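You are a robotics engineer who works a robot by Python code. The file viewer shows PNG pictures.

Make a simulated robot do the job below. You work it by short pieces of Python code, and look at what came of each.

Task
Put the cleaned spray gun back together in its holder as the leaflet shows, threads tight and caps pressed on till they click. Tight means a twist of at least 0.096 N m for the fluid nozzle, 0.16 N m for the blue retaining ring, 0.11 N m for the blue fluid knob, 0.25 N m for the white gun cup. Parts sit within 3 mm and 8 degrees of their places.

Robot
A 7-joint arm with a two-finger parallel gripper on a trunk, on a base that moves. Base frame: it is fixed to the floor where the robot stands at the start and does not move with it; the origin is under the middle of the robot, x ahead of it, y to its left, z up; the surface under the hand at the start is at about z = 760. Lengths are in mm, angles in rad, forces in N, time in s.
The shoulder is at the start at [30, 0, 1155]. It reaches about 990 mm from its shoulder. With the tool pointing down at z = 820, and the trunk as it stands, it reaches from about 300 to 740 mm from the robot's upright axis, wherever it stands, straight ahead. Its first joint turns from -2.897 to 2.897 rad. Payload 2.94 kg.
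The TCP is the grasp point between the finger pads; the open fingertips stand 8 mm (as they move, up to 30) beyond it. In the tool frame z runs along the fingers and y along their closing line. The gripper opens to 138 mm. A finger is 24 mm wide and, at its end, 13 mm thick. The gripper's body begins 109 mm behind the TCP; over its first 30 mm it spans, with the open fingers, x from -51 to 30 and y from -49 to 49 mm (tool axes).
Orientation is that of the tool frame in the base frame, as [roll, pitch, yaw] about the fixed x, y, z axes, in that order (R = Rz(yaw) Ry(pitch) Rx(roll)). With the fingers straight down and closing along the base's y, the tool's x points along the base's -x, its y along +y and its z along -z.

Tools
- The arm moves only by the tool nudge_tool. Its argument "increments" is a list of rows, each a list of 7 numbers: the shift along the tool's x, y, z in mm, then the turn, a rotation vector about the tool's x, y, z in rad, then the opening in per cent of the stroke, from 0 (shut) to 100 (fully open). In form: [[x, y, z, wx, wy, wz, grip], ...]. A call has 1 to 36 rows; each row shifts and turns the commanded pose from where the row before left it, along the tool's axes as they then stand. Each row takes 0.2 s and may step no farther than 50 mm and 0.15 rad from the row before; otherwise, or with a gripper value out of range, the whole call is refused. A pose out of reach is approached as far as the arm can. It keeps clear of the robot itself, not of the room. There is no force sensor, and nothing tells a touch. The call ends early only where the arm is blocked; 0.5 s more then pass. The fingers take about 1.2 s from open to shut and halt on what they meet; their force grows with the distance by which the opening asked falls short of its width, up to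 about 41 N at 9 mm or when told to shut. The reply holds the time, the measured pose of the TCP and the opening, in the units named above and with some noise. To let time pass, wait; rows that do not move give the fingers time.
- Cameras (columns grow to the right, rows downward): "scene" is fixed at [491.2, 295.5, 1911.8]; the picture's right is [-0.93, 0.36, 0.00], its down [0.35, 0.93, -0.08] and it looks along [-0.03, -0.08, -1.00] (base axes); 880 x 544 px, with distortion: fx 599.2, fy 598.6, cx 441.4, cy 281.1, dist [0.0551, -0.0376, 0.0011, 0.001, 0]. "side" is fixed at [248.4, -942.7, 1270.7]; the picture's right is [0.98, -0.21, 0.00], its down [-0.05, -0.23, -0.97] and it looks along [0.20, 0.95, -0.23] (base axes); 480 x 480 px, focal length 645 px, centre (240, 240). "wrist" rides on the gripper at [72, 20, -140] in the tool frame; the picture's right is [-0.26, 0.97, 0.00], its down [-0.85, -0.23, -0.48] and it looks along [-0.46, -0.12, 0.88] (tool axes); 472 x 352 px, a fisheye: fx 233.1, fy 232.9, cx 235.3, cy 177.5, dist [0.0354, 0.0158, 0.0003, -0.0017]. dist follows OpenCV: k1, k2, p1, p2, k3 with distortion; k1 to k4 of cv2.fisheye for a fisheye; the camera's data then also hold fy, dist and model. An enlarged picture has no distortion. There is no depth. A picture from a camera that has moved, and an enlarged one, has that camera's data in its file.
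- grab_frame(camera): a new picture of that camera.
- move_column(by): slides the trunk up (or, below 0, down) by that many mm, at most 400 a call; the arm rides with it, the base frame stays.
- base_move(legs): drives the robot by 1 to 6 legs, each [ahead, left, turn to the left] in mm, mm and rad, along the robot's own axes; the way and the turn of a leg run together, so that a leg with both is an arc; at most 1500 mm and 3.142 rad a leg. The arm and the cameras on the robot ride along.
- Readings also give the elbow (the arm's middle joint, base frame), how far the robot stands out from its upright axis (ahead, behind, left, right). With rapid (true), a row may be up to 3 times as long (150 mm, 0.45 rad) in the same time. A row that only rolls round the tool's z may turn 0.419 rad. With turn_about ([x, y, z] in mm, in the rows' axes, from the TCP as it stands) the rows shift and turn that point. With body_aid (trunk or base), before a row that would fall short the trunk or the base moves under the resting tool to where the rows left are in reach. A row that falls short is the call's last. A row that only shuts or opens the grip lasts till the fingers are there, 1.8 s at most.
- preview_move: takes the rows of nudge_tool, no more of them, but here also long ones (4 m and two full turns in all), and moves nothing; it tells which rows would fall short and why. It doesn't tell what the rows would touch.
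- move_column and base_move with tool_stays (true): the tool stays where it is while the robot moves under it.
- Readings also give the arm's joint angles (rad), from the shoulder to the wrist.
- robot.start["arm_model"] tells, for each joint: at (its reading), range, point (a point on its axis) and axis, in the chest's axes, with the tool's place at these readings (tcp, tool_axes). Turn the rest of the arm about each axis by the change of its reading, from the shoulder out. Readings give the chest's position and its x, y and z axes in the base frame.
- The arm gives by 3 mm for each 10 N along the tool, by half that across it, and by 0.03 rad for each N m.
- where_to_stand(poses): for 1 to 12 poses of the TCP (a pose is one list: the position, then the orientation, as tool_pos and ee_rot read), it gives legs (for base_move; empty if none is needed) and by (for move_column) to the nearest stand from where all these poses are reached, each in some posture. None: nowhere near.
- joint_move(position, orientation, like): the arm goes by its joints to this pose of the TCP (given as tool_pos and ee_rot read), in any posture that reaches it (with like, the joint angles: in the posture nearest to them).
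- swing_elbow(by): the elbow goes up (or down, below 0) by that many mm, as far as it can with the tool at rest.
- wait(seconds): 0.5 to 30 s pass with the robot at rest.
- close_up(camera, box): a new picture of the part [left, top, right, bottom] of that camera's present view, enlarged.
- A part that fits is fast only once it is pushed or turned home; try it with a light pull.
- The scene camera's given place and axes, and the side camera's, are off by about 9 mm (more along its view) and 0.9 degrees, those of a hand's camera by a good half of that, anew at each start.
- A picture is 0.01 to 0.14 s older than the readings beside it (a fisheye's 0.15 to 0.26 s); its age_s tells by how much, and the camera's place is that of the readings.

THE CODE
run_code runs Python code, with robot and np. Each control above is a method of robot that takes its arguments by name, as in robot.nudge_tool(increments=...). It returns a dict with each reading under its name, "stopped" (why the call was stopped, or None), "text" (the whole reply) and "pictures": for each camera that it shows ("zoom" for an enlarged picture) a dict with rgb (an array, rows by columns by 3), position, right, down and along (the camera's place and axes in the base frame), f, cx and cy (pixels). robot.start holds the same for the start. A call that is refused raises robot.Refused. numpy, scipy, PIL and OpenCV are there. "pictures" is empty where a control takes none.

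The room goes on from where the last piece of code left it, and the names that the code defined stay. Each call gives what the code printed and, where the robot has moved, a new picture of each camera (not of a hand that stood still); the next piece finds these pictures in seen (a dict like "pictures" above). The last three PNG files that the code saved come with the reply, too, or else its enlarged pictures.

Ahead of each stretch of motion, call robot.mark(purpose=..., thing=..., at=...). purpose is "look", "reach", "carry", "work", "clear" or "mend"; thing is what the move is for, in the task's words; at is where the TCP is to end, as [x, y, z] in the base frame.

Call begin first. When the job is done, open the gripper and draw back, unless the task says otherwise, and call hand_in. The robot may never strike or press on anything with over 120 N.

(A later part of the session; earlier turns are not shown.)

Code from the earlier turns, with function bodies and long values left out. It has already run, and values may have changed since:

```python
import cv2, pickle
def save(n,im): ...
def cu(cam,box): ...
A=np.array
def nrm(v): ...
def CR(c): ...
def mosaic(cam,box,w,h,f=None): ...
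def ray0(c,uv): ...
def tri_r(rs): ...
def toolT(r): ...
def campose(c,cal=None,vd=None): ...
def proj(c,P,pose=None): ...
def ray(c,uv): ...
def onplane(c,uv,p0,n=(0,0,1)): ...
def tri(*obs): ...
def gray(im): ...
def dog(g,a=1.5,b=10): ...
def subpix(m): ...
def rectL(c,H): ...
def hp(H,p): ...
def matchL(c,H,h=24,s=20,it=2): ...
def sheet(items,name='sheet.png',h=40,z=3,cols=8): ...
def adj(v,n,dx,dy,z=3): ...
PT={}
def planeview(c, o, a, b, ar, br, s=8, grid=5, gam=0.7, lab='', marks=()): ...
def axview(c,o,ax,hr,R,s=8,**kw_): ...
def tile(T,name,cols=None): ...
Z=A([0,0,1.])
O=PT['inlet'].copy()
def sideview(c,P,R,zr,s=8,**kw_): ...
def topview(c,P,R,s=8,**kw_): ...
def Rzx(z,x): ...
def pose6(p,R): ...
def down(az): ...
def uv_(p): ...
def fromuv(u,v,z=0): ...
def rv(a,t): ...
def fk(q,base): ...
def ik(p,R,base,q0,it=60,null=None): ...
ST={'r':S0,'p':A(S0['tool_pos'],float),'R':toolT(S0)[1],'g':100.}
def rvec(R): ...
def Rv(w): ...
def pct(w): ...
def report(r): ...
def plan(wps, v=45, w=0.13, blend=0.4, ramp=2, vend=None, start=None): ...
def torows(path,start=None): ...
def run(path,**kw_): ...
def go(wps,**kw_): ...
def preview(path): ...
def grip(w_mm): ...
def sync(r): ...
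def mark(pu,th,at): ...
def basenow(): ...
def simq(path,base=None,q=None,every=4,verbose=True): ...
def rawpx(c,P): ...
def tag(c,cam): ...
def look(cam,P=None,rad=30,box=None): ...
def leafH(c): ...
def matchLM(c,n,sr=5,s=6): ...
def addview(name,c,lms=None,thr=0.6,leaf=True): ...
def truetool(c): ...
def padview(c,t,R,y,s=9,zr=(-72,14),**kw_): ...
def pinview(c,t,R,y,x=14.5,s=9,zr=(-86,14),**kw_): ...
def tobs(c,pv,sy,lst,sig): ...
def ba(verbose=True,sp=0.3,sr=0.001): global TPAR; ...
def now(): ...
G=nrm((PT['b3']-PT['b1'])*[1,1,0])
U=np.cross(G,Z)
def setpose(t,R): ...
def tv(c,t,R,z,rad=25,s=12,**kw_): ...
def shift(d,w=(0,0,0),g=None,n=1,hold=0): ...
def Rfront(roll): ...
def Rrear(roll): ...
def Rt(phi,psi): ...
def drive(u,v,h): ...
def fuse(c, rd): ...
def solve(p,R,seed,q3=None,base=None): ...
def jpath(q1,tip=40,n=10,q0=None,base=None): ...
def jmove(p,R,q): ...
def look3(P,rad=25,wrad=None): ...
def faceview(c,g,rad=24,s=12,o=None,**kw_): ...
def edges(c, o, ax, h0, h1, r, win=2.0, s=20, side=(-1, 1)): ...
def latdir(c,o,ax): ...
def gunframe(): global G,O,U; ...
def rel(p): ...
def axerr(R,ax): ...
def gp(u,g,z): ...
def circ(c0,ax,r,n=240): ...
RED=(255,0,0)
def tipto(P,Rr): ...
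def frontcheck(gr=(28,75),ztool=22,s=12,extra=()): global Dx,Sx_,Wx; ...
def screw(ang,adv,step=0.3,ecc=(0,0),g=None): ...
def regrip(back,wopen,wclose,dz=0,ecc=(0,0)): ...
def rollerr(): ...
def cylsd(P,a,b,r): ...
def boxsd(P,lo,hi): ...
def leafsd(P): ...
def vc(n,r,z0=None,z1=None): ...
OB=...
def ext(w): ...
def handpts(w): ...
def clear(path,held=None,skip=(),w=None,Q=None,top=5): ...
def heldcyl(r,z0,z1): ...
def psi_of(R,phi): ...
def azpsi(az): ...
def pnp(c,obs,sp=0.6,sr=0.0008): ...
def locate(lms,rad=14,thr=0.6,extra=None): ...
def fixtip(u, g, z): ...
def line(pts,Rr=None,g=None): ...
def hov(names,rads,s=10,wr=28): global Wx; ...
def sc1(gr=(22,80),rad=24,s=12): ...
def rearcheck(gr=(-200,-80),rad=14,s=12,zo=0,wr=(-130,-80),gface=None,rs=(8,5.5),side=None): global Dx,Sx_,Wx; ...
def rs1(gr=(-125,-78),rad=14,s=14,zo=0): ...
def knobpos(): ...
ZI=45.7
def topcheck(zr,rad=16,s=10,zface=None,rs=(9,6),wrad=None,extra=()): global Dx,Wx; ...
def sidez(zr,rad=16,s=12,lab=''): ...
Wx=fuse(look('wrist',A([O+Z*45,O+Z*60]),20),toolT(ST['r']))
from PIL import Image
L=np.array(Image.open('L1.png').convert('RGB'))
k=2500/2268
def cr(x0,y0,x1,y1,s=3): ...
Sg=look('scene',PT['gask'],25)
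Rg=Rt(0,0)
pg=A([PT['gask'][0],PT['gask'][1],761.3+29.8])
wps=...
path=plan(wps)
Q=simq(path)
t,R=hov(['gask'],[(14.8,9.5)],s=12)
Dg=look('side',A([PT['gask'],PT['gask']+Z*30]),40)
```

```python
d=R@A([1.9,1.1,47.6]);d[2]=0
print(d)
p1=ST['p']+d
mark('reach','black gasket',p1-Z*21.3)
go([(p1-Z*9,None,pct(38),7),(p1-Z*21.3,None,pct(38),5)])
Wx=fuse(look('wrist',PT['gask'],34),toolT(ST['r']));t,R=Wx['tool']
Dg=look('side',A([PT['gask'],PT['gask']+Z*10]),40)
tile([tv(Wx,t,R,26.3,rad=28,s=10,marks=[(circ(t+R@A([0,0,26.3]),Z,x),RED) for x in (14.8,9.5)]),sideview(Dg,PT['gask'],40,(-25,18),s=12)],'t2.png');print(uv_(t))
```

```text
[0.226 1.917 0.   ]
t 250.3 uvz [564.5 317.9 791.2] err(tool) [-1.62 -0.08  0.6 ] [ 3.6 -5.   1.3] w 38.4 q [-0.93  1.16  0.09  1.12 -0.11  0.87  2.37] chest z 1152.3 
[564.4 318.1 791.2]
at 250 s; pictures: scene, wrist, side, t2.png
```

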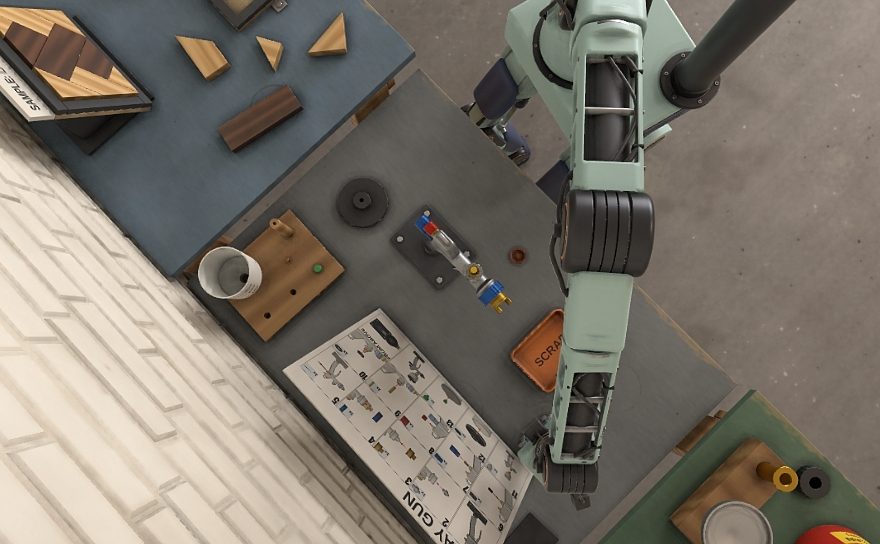

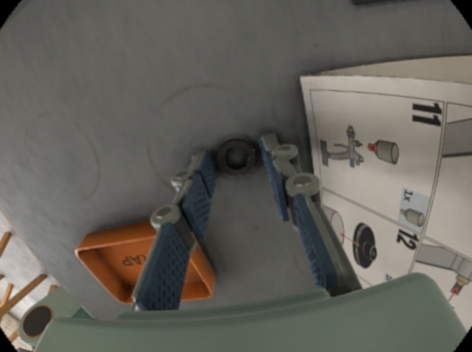

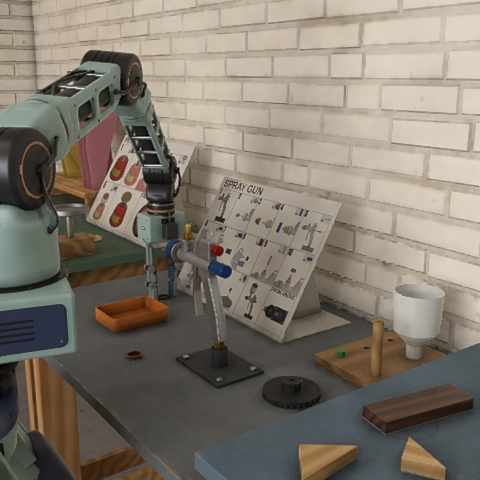

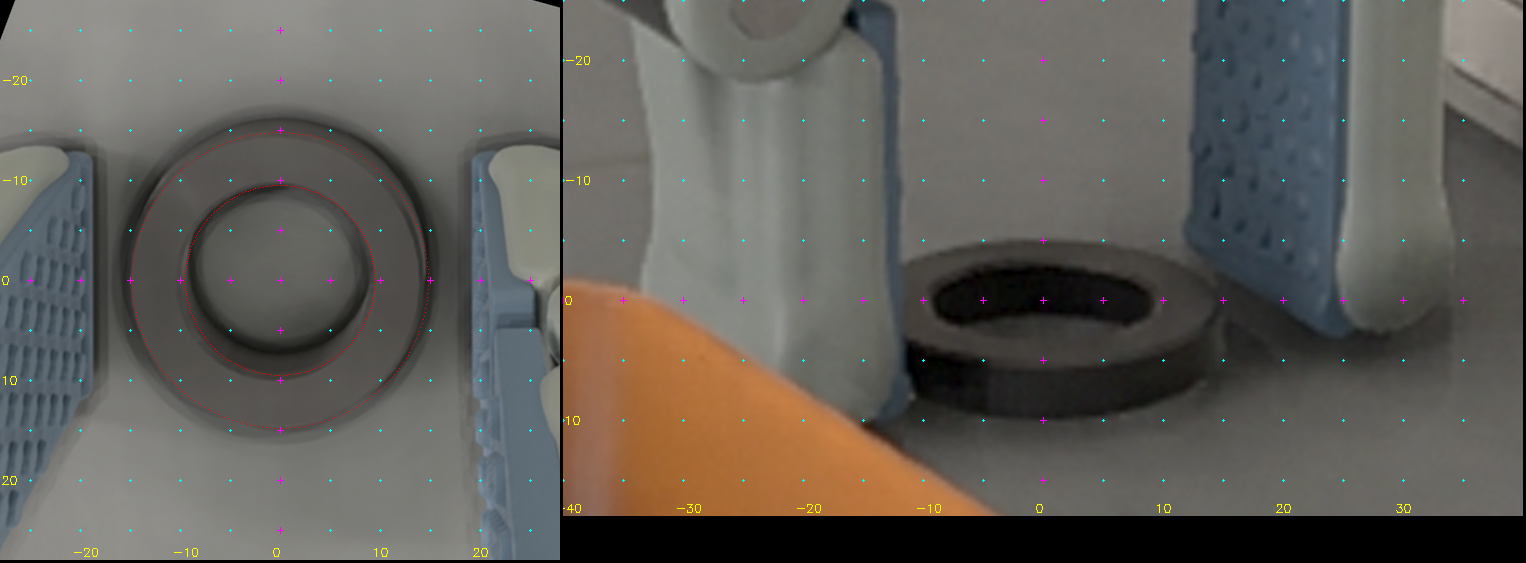

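```python
grip(25.5)
Wx=fuse(look('wrist',PT['gask'],34),toolT(ST['r']));t,R=Wx['tool']
Dg=look('side',A([PT['gask'],PT['gask']+Z*10]),40)
tile([tv(Wx,t,R,26.3,rad=22,s=14,marks=[(circ(t+R@A([0,0,26.3]),Z,x),RED) for x in (14.8,9.5)]),sideview(Dg,PT['gask'],35,(-25,18),s=12)],'t2.png');print(uv_(t))
del OB['gask']
TIP=A([0,0,30.5])
Ri=Rt(0,0)
st=(t,R,ST['g'])
wps=[(t+Z*14,Ri,None,7),(t+Z*130-U*20-G*20,Ri,None,45),(gp(15,85,125),Ri,None,45),(tipto(gp(0,0,76),Ri),Ri,None,30),(tipto(gp(0,0,64),Ri),Ri,None,6)]
path=plan(wps,start=st);Q=simq(path);clear(path,Q=Q,held=heldcyl(15,26,30.5),w=30)
```

```text
t 251.1 uvz [564.5 317.9 791.1] err(tool) [-1.62 -0.08  0.7 ] [ 3.6 -5.   1.3] w 29.9 q [-0.93  1.16  0.09  1.12 -0.11  0.87  2.37] chest z 1152.3 
[564.4 318.1 791.1]
0 [564.4 318.1 793.3] [-0.93  1.15  0.09  1.13 -0.11  0.87  2.37] elbow [ 361.5  115.1 1266.7] 
4 [551.2 304.8 881.6] [-0.92  0.94  0.1   1.28 -0.1   0.93  2.37] elbow [ 339.4   91.9 1336.5] 
8 [509.3 203.  999.6] [-0.79  0.52  0.12  1.67 -0.07  0.95  2.27] elbow [ 275.     8.1 1447. ] 
12 [ 471.6   83.1 1062.7] [-0.62  0.2   0.1   1.95 -0.02  0.99  2.06] elbow [ 196.4  -62.7 1497.9] 
16 [ 462.7   32.5 1041.6] [-0.55  0.16  0.06  2.07 -0.01  0.91  1.94] elbow [ 186.1  -75.5 1502. ] 
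17 [ 462.7   32.5 1039.7] [-0.55  0.17  0.06  2.07 -0.01  0.9   1.94] elbow [ 187.1  -75.2 1501.7] 
clearance [((1.7, 0), 'table'), ((19.0, 17), 'inlettop'), ((21.7, 0), 'leaflet'), ((29.8, 17), 'head'), ((32.0, 17), 'inlet')] rows 18
at 251 s; pictures: scene, wrist, side, t2.png
```

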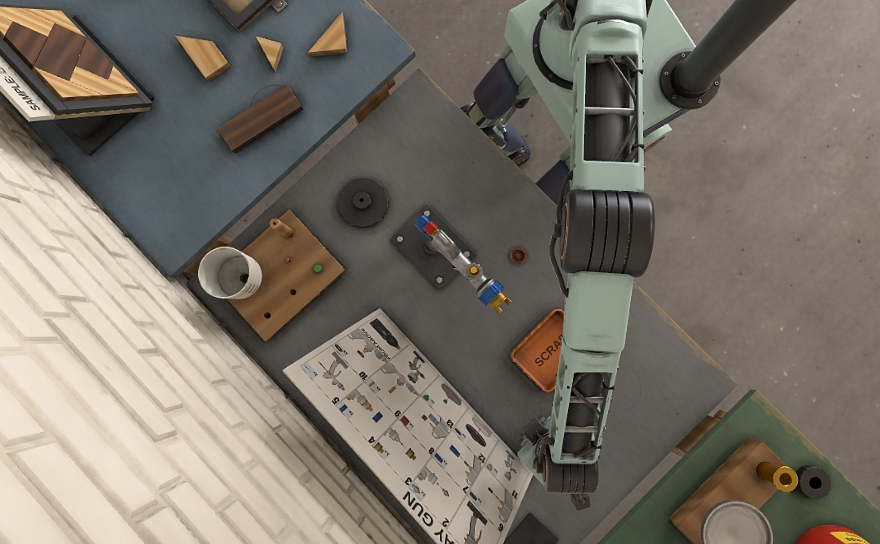

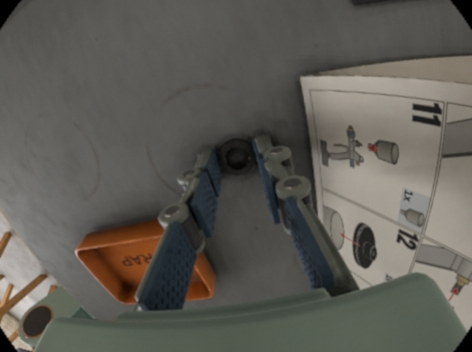

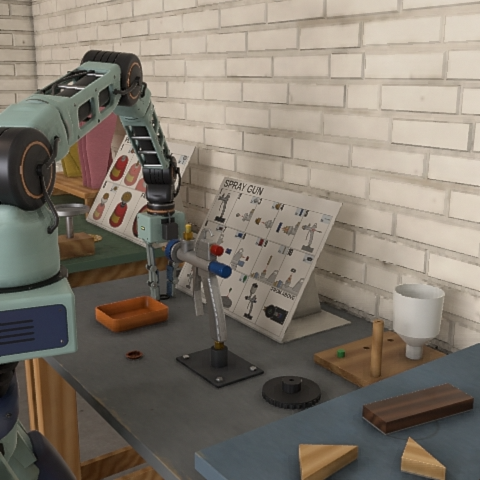

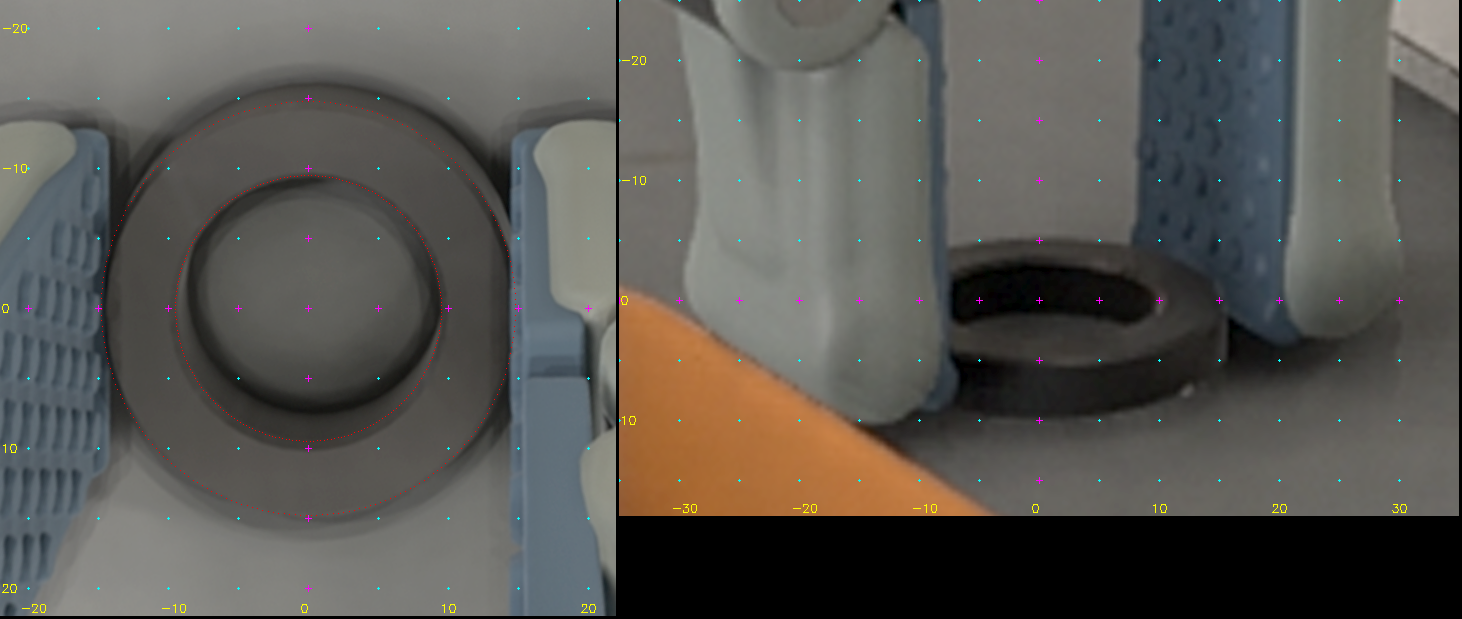

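```python
setpose(t,R);TIP=A([-0.3,0.1,30.5])
wps=[(t+Z*14,Ri,None,7),(t+Z*130-U*20-G*20,Ri,None,45),(gp(15,85,128),Ri,None,45),(tipto(gp(0,0,84),Ri),Ri,None,30),(tipto(gp(0,0,64),Ri),Ri,None,12),(tipto(gp(0,0,49.5),Ri),Ri,None,6)]
path=plan(wps)
mark('carry','black gasket',tipto(gp(0,0,32),Ri))
run(path)
t,R=topcheck((28,68),rad=20,s=12,zface=ZI)
```

```text
t 255.4 uvz [ 463.3   32.6 1026.7] err(tool) [-0.22  0.73 -1.52] [-1.6 -0.   0.3] w 29.9 q [-0.59  0.19  0.01  2.09 -0.    0.86  1.94] chest z 1152.3 
tip by readings [ 0.69 -0.2  51.08] cmd [ 0.   0.  49.5] tilt [1.1 0.9] side dir [ 0.86 -0.52] wrist dir [-0.96  0.27]
at 255 s; pictures: scene, wrist, side, t.png
```

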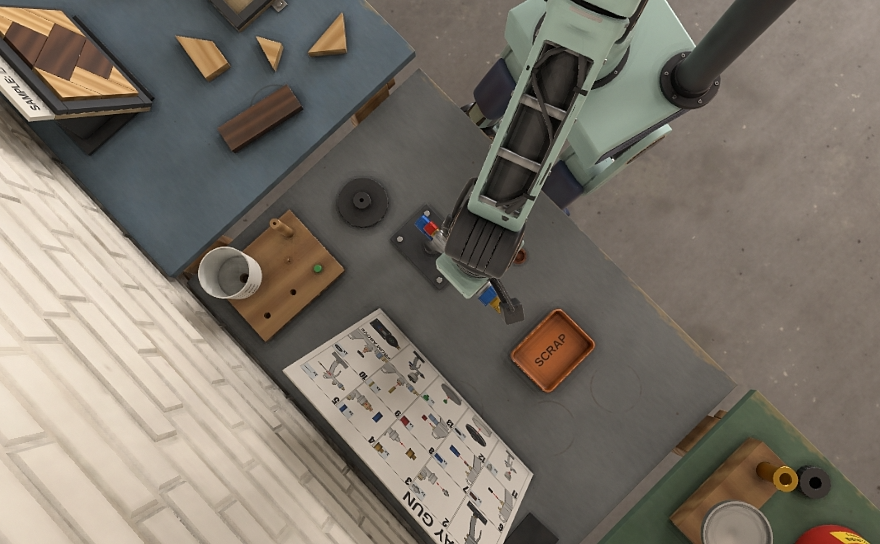

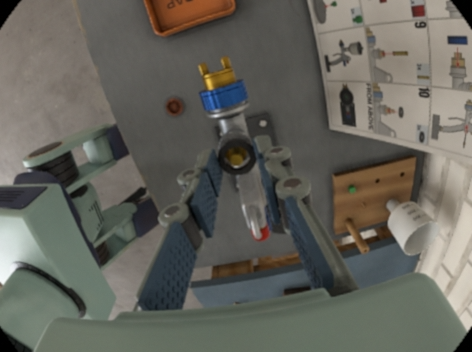

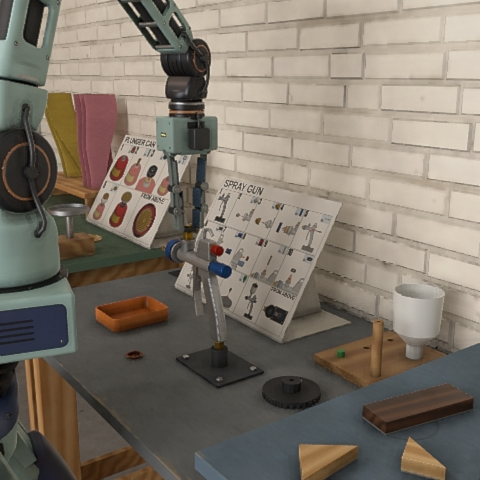

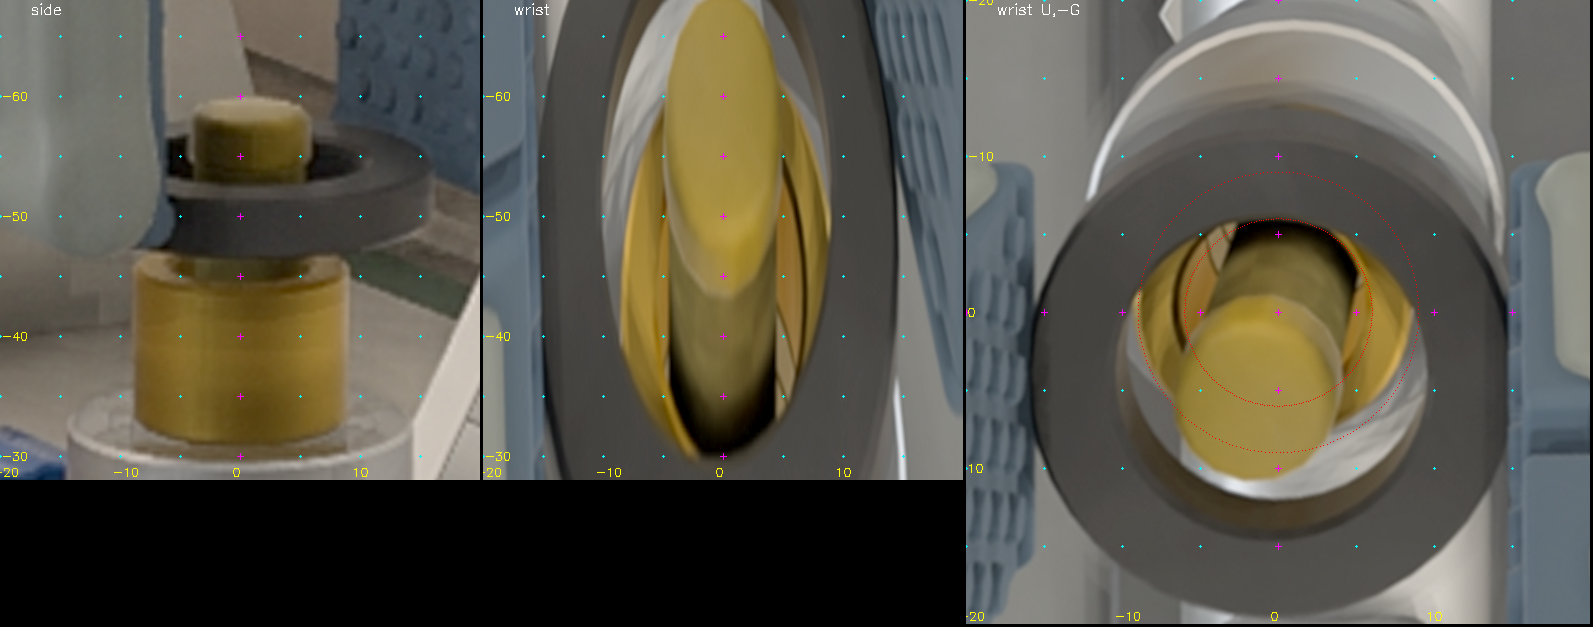

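```python
fixtip(0.75,-0.6,50.2)
line([(0.3,-0.25,49.2),(0,0,47.8),(0,0,46.3)])
t,R=topcheck((28,62),rad=20,s=13,zface=ZI)
```

```text
t 256.3 uvz [ 461.7   33.3 1021.8] err(tool) [ 0.49 -0.93  0.18] [-2.6  2.   0.3] w 29.9 q [-0.59  0.2   0.01  2.1  -0.    0.85  1.94] chest z 1152.4 
tip by readings [-1.02  0.56 46.47] cmd [ 0.   0.  46.3] tilt [2.1 1.5] side dir [ 0.86 -0.52] wrist dir [-0.97  0.24]
at 256 s; pictures: scene, wrist, side, t.png
```

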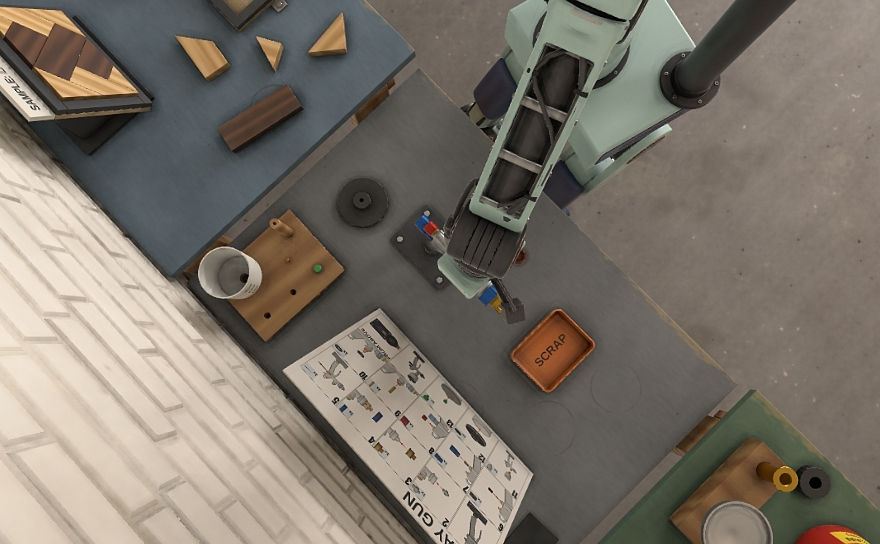

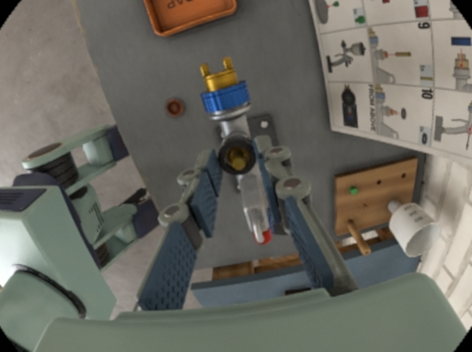

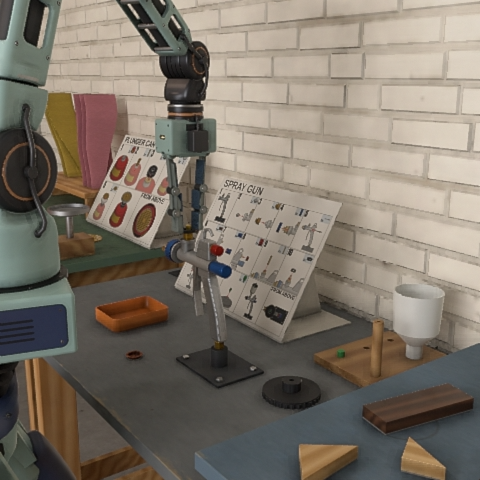

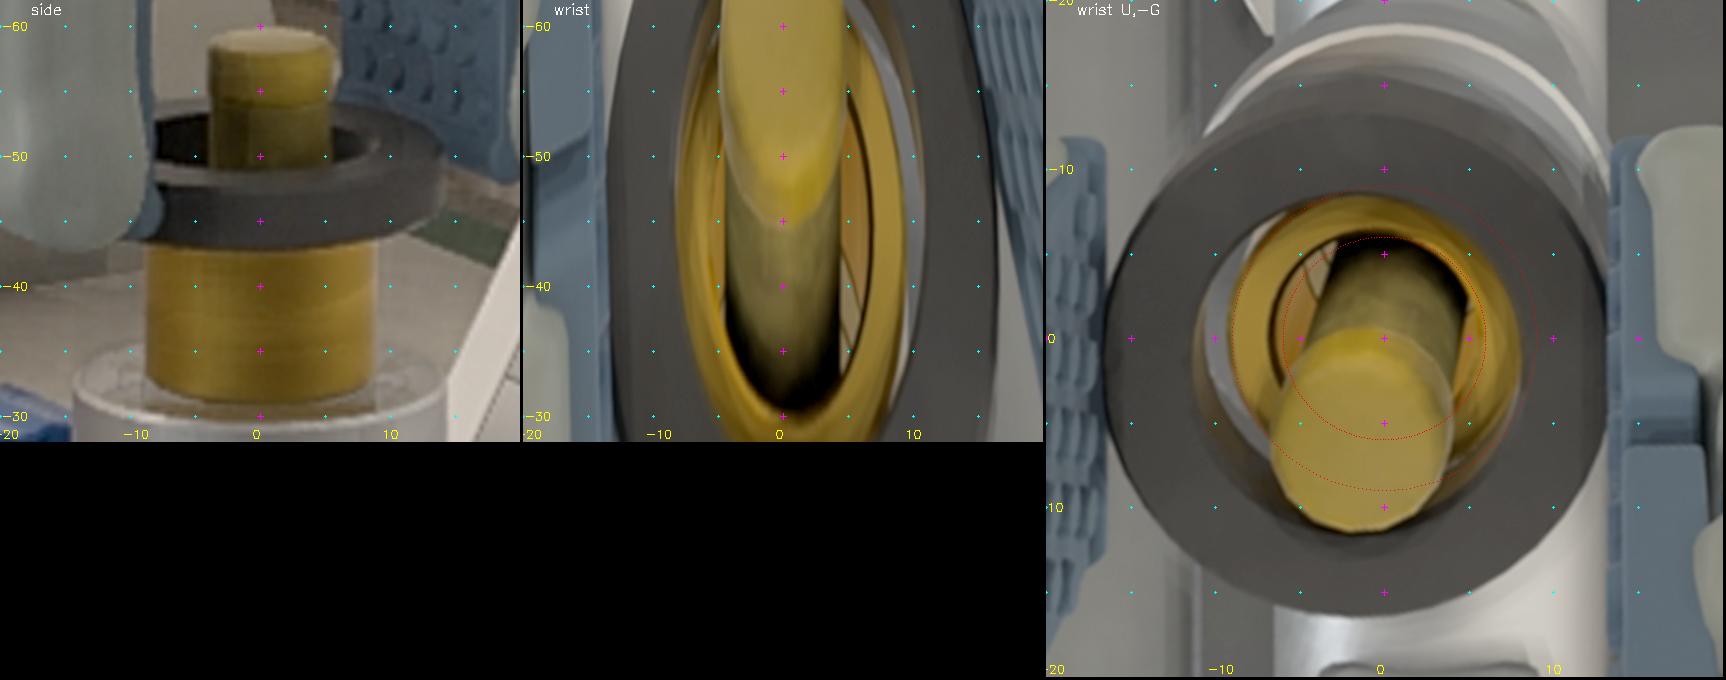

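```python
line([(0.3,-0.2,46.0),(0.3,-0.2,45.2),(0.3,-0.2,44.0),(0.3,-0.2,42.5)])
t,R=topcheck((26,60),rad=20,s=13,zface=ZI)
```

```text
t 257.4 uvz [ 463.1   33.3 1017.7] err(tool) [0.73 0.2  0.48] [-1.6 -0.   0.3] w 29.9 q [-0.59  0.2   0.01  2.1  -0.    0.84  1.94] chest z 1152.3 
tip by readings [-0.34  1.02 42.7 ] cmd [ 0.3 -0.2 42.5] tilt [1.4 0.1] side dir [ 0.86 -0.52] wrist dir [-0.97  0.25]
at 257 s; pictures: scene, wrist, side, t.png
```

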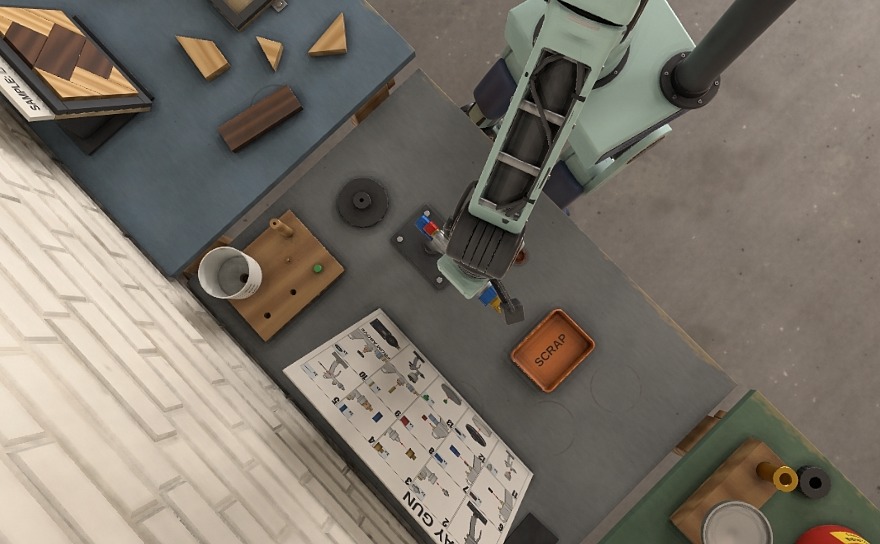

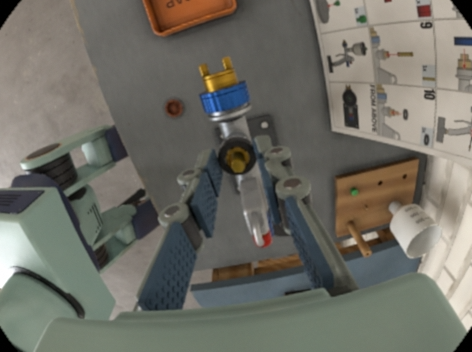

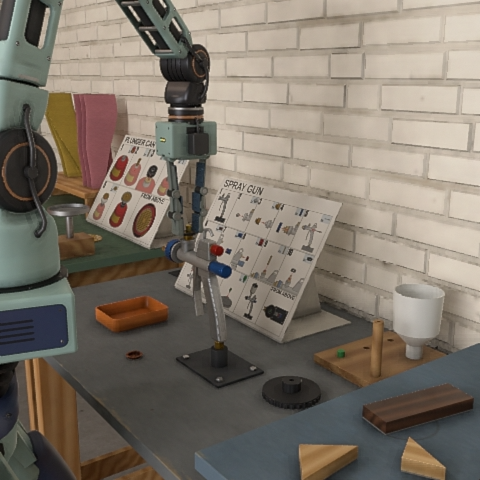

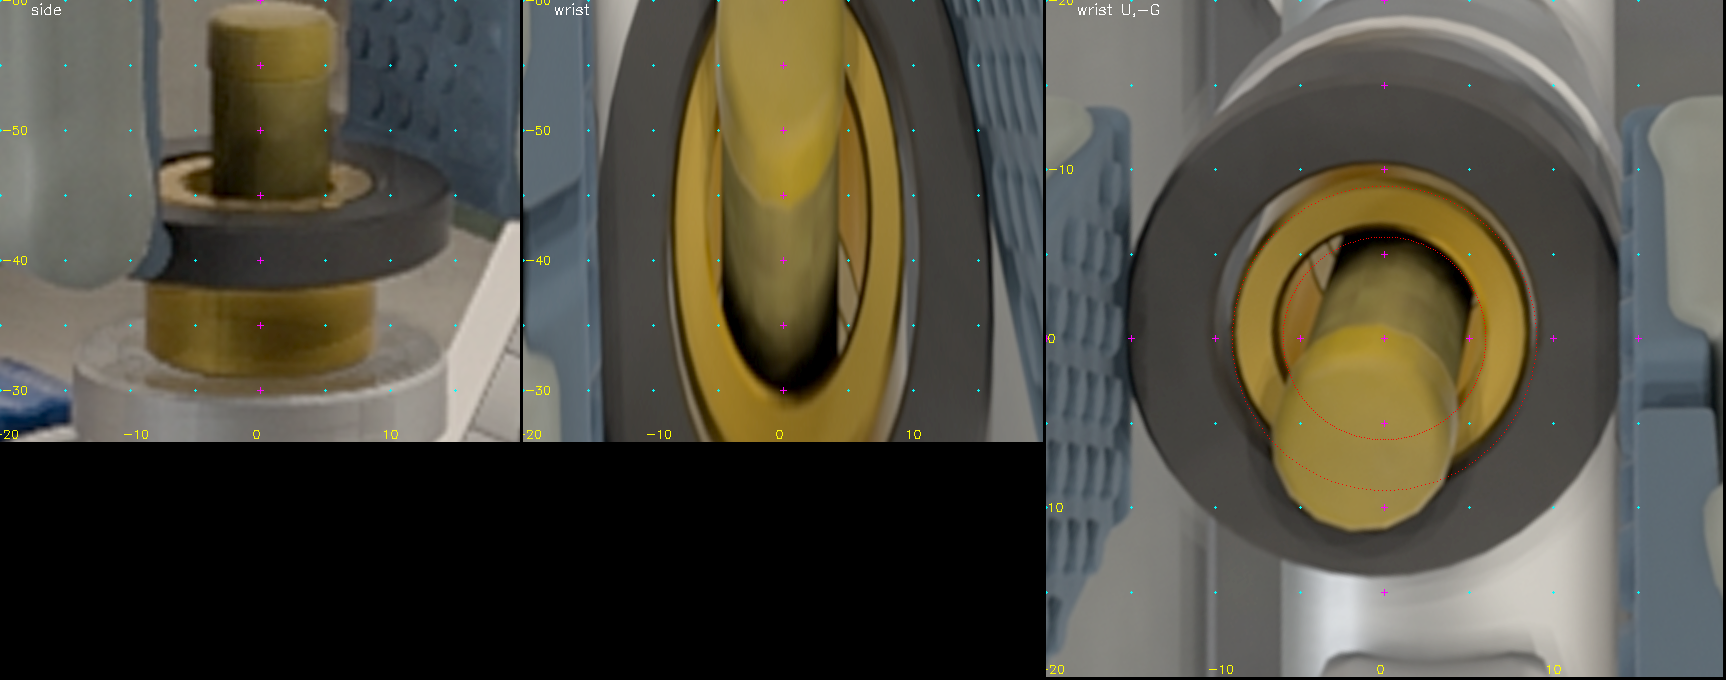

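```python
line([(0.4,-0.4,41),(0.4,-0.4,38.8),(0.4,-0.4,36.6),(0.4,-0.4,34.7),(0.4,-0.4,33.5),(0.4,-0.4,33.5)])
a0=sidez((22,62),rad=22,s=14,lab='seated')
mark('clear','black gasket',ST['p'])
grip(42)
a1=sidez((22,62),rad=22,s=14,lab='open')
tile([a0,a1],'t.png')
```

```text
t 258.7 uvz [ 463.9   35.2 1009.5] err(tool) [ 2.86  0.93 -0.32] [-2.6  2.   0.3] w 29.9 q [-0.59  0.22  0.01  2.11 -0.    0.81  1.94] chest z 1152.4 
t 259.5 uvz [ 463.1   32.5 1008.3] err(tool) [0.08 0.06 0.88] [-1.6  2.   0.3] w 42.0 q [-0.59  0.22  0.01  2.11 -0.    0.81  1.94] chest z 1152.3
at 260 s; pictures: scene, wrist, side, t.png
```

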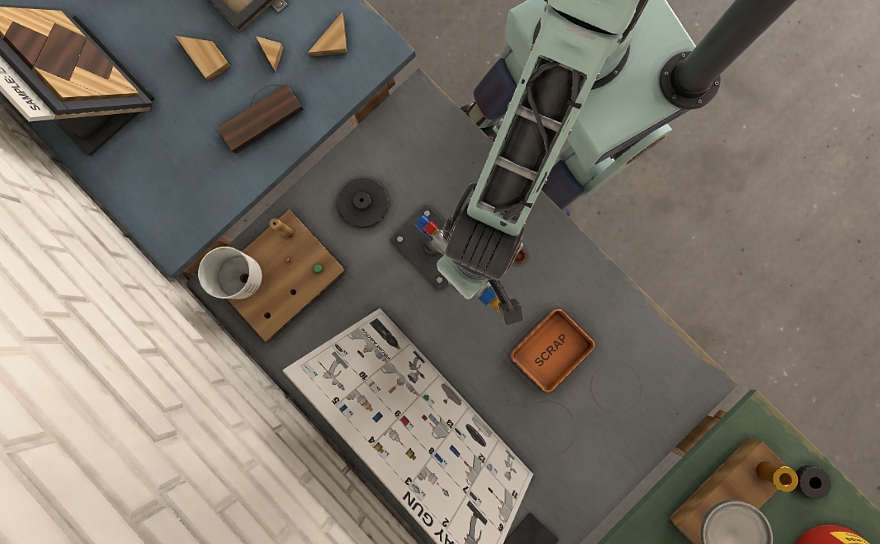

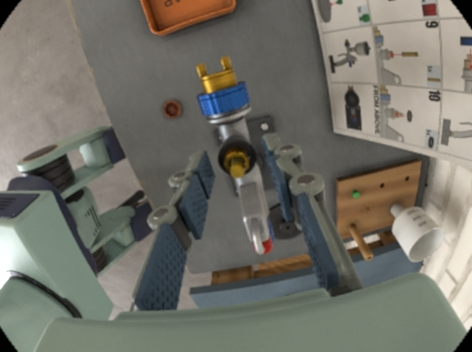

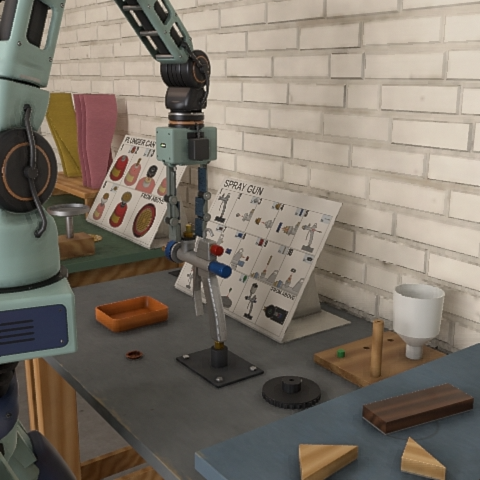

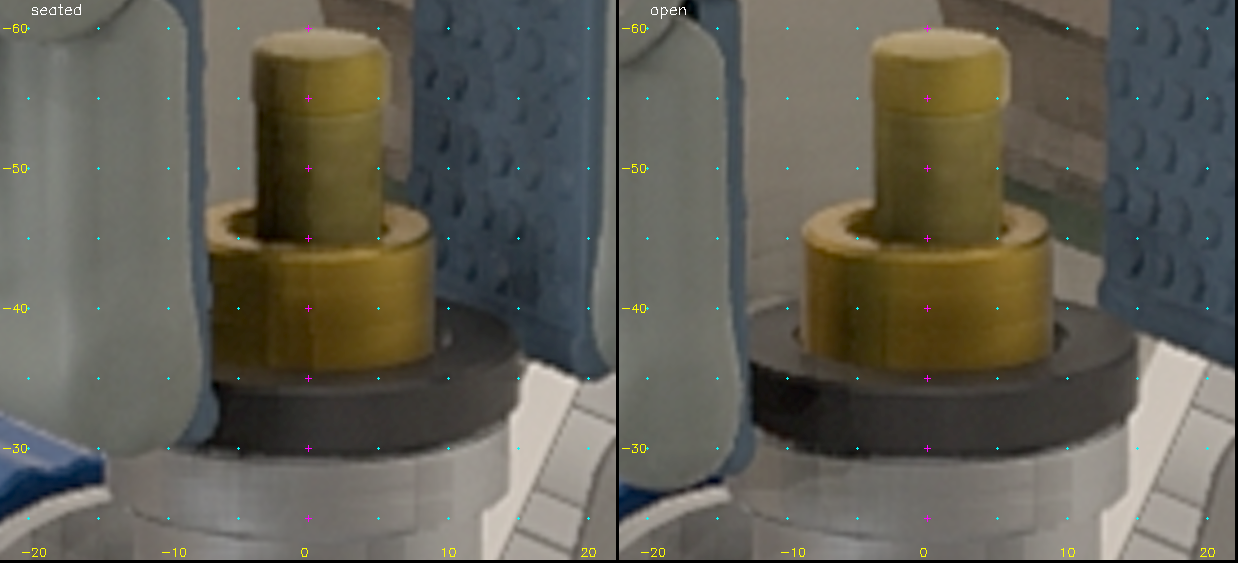

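```python
C=PT['cup']
Sc=look('scene',A([C,C-Z*125]),52);Dc=look('side',A([C,C-Z*125]),52)
mk=[(circ(C,Z,44),RED),(circ(C-Z*75,Z,41),RED),(circ(C-Z*102,Z,14.5),RED),(circ(C-Z*124.6,Z,14.5),RED)]
tile([topview(Sc,C,55,s=8,marks=mk),sideview(Dc,C,52,(-18,140),s=6.5,marks=mk)],'t.png')
print(uv_(C), uv_(PT['lid']), uv_(PT['green']))
```

```text
[ 759.4 -263.6  899.6] [ 500.1 -224.1  786.6] [ 649.9 -186.1  785.9]
at 260 s; pictures: t.png
```

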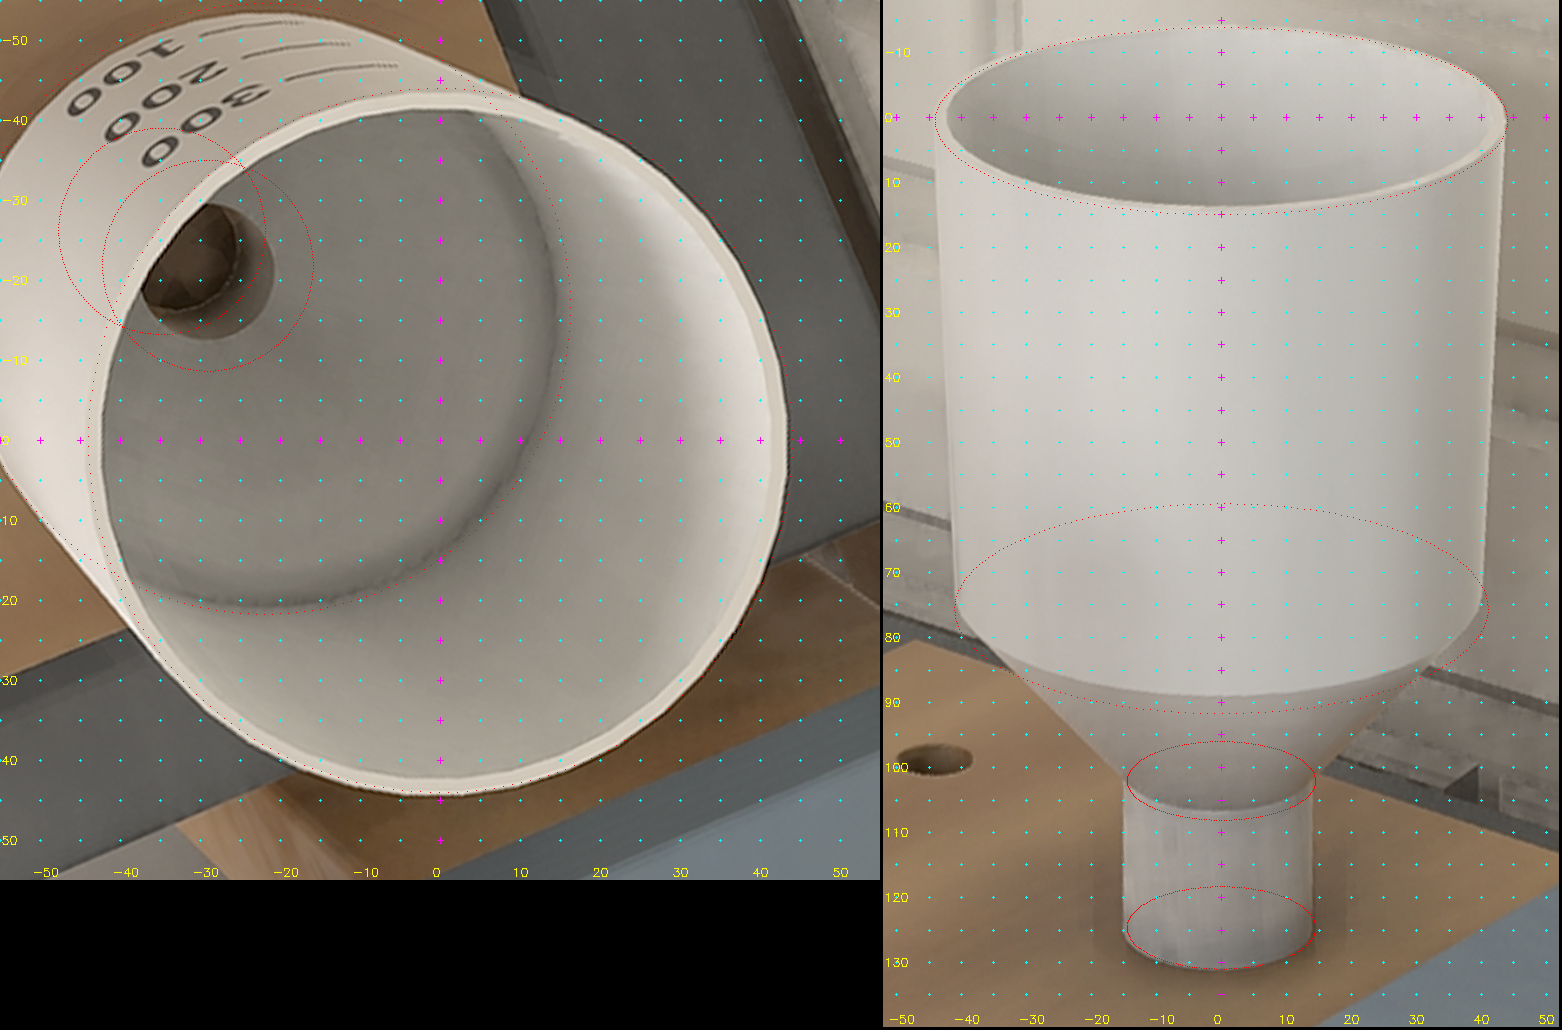

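```python
PT['cup']=PT['cup']+A([-0.3,-0.4,0.5]);C=PT['cup']
OB['filter']=lambda P:np.maximum(np.hypot(*(P-O)[:,:2].T)-5,np.abs(P[:,2]-(O[2]+50))-9.5)
Rc=Rt(0,-2.3);pc=C-Z*8
wps=[(ST['p']+Z*45,Rt(0,0),pct(48),18),(gp(70,-40,125),Rt(0,-0.55),pct(70),45),(pc+Z*95-U*45+G*35,Rt(0,-2.0),pct(110),45),(pc+Z*52,Rc,pct(110),30),(pc+Z*38,Rc,pct(110),7)]
path=plan(wps,w=0.145);Q=simq(path);clear(path,Q=Q,top=7);preview(path)
p2=plan([(pc,Rc,pct(110),12),(pc+Z*40,Rc,pct(84),12),(fromuv(640,-150)+Z*1080,Rt(0,-3.3),None,40),(gp(10,-10,75+117+12),Rt(0,-4.6),None,40),(gp(0,0,65+117),Rt(0,-4.7),None,10)],start=path[-1],w=0.145)
Q2=simq(p2,q=Q[-1]);preview(path[::4]+[path[-1]]+p2);
```

```text
0 [ 463.    32.4 1015.1] [-0.59  0.21  0.01  2.1  -0.    0.83  1.94] elbow [ 199.9  -68.3 1497.5] 
4 [ 489.4   17.3 1060.2] [-0.53  0.19  0.01  1.98 -0.    0.98  1.67] elbow [ 194.7  -76.2 1499.8] 
8 [ 561.4  -42.5 1057. ] [-0.35  0.33  0.03  1.78 -0.01  1.03  0.94] elbow [ 247.8  -88.1 1481.4] 
12 [ 632.8 -129.7 1024.3] [-0.13  0.54  0.1   1.56 -0.06  1.04  0.22] elbow [ 313.1 -126.8 1442.8] 
16 [ 704.2 -216.5  991.2] [ 0.05  0.81  0.19  1.2  -0.15  1.15 -0.44] elbow [ 373.  -180.7 1375.8] 
20 [ 758.9 -263.9  937. ] [ 0.09  1.11  0.25  0.79 -0.24  1.26 -0.87] elbow [ 420.1 -207.1 1283.7] 
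22 [ 758.9 -263.9  930.1] [ 0.09  1.11  0.25  0.8  -0.24  1.25 -0.87] elbow [ 421.  -207.5 1281.2] 
clearance [((10.8, 0), 'inlet'), ((12.1, 0), 'inlettop'), ((16.1, 0), 'filter'), ((16.5, 22), 'cup'), ((23.7, 5), 'hook'), ((26.2, 0), 'front'), ((26.9, 0), 'head')] rows 23
23 rows; every row is in reach
0 [ 758.9 -263.9  926.1] [ 0.09  1.12  0.25  0.8  -0.24  1.24 -0.87] elbow [ 421.6 -207.7 1279.6] 
4 [ 758.9 -263.9  903. ] [ 0.09  1.15  0.25  0.81 -0.24  1.2  -0.87] elbow [ 424.9 -208.9 1269.8] 
8 [ 733.2 -239.2  964.1] [ 0.11  0.96  0.3   1.02 -0.26  1.2  -1.02] elbow [ 396.8 -204.  1332.1] 
12 [ 664.  -172.8 1047.5] [ 0.17  0.65  0.47  1.37 -0.3   1.19 -1.45] elbow [ 327.4 -189.6 1419.7] 
16 [ 591.7 -100.2 1099.9] [ 0.25  0.42  0.66  1.62 -0.27  1.2  -1.88] elbow [ 260.8 -168.  1469.6] 
20 [ 517.1  -23.3 1130.8] [ 0.31  0.22  0.86  1.8  -0.18  1.2  -2.32] elbow [ 198.3 -136.5 1498.6] 
24 [ 466.5   28.7 1135.6] [ 0.33  0.1   0.97  1.91 -0.09  1.18 -2.65] elbow [ 160.1 -111.1 1508.6] 
26 [ 462.7   32.5 1127.2] [ 0.32  0.1   0.98  1.93 -0.09  1.16 -2.68] elbow [ 160.9 -111.1 1508.5] 
34 rows; every row is in reach
at 260 s; pictures: scene, wrist, side
```

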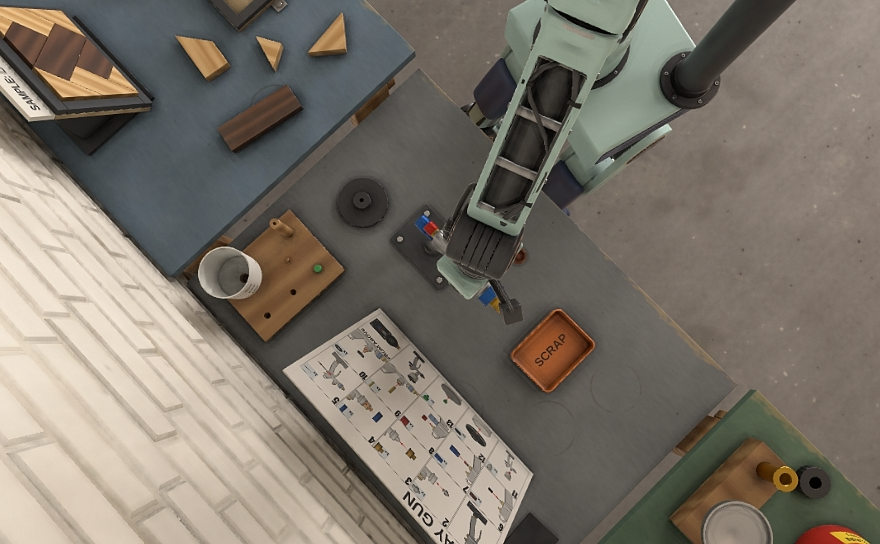

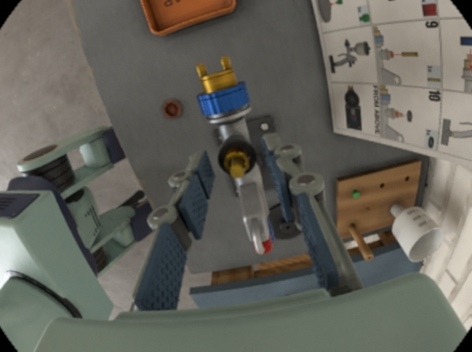

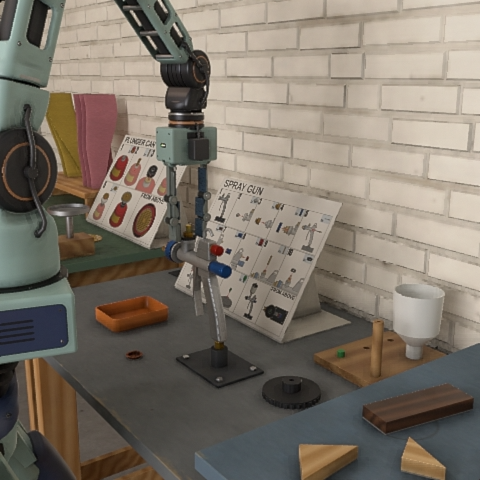

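```python
mark('reach','white gun cup',pc)
run(path)
Wx=fuse(look('wrist',C,60),toolT(ST['r']));t,R=Wx['tool']
Dc=look('side',A([C+Z*40,C-Z*30]),75)
zz=t[2]-C[2]
tile([tv(Wx,t,R,zz,rad=62,s=7,marks=[(circ(t+R@A([0,0,zz]),R[:,2],x),RED) for x in (44,42)]),sideview(Dc,C,75,(-70,30),s=6,marks=[(circ(C,Z,44),RED)])],'t.png');print(uv_(t),zz,(ST['R'].T@(t-ST['p'])).round(2),(rvec(ST['R'].T@R)*1e3).round(1))
```

```text
t 264.4 uvz [ 760.6 -263.6  928.2] err(tool) [-1.38 -0.92  1.9 ] [-5.6 -1.   0.1] w 110.2 q [ 0.1   1.13  0.28  0.78 -0.26  1.26 -0.86] chest z 1152.9 
[ 760.  -263.4  928.8] 28.72925391176068 [-1.07 -0.36  1.27] [-6.4 -1.2  0.4]
at 264 s; pictures: scene, wrist, side, t.png
```

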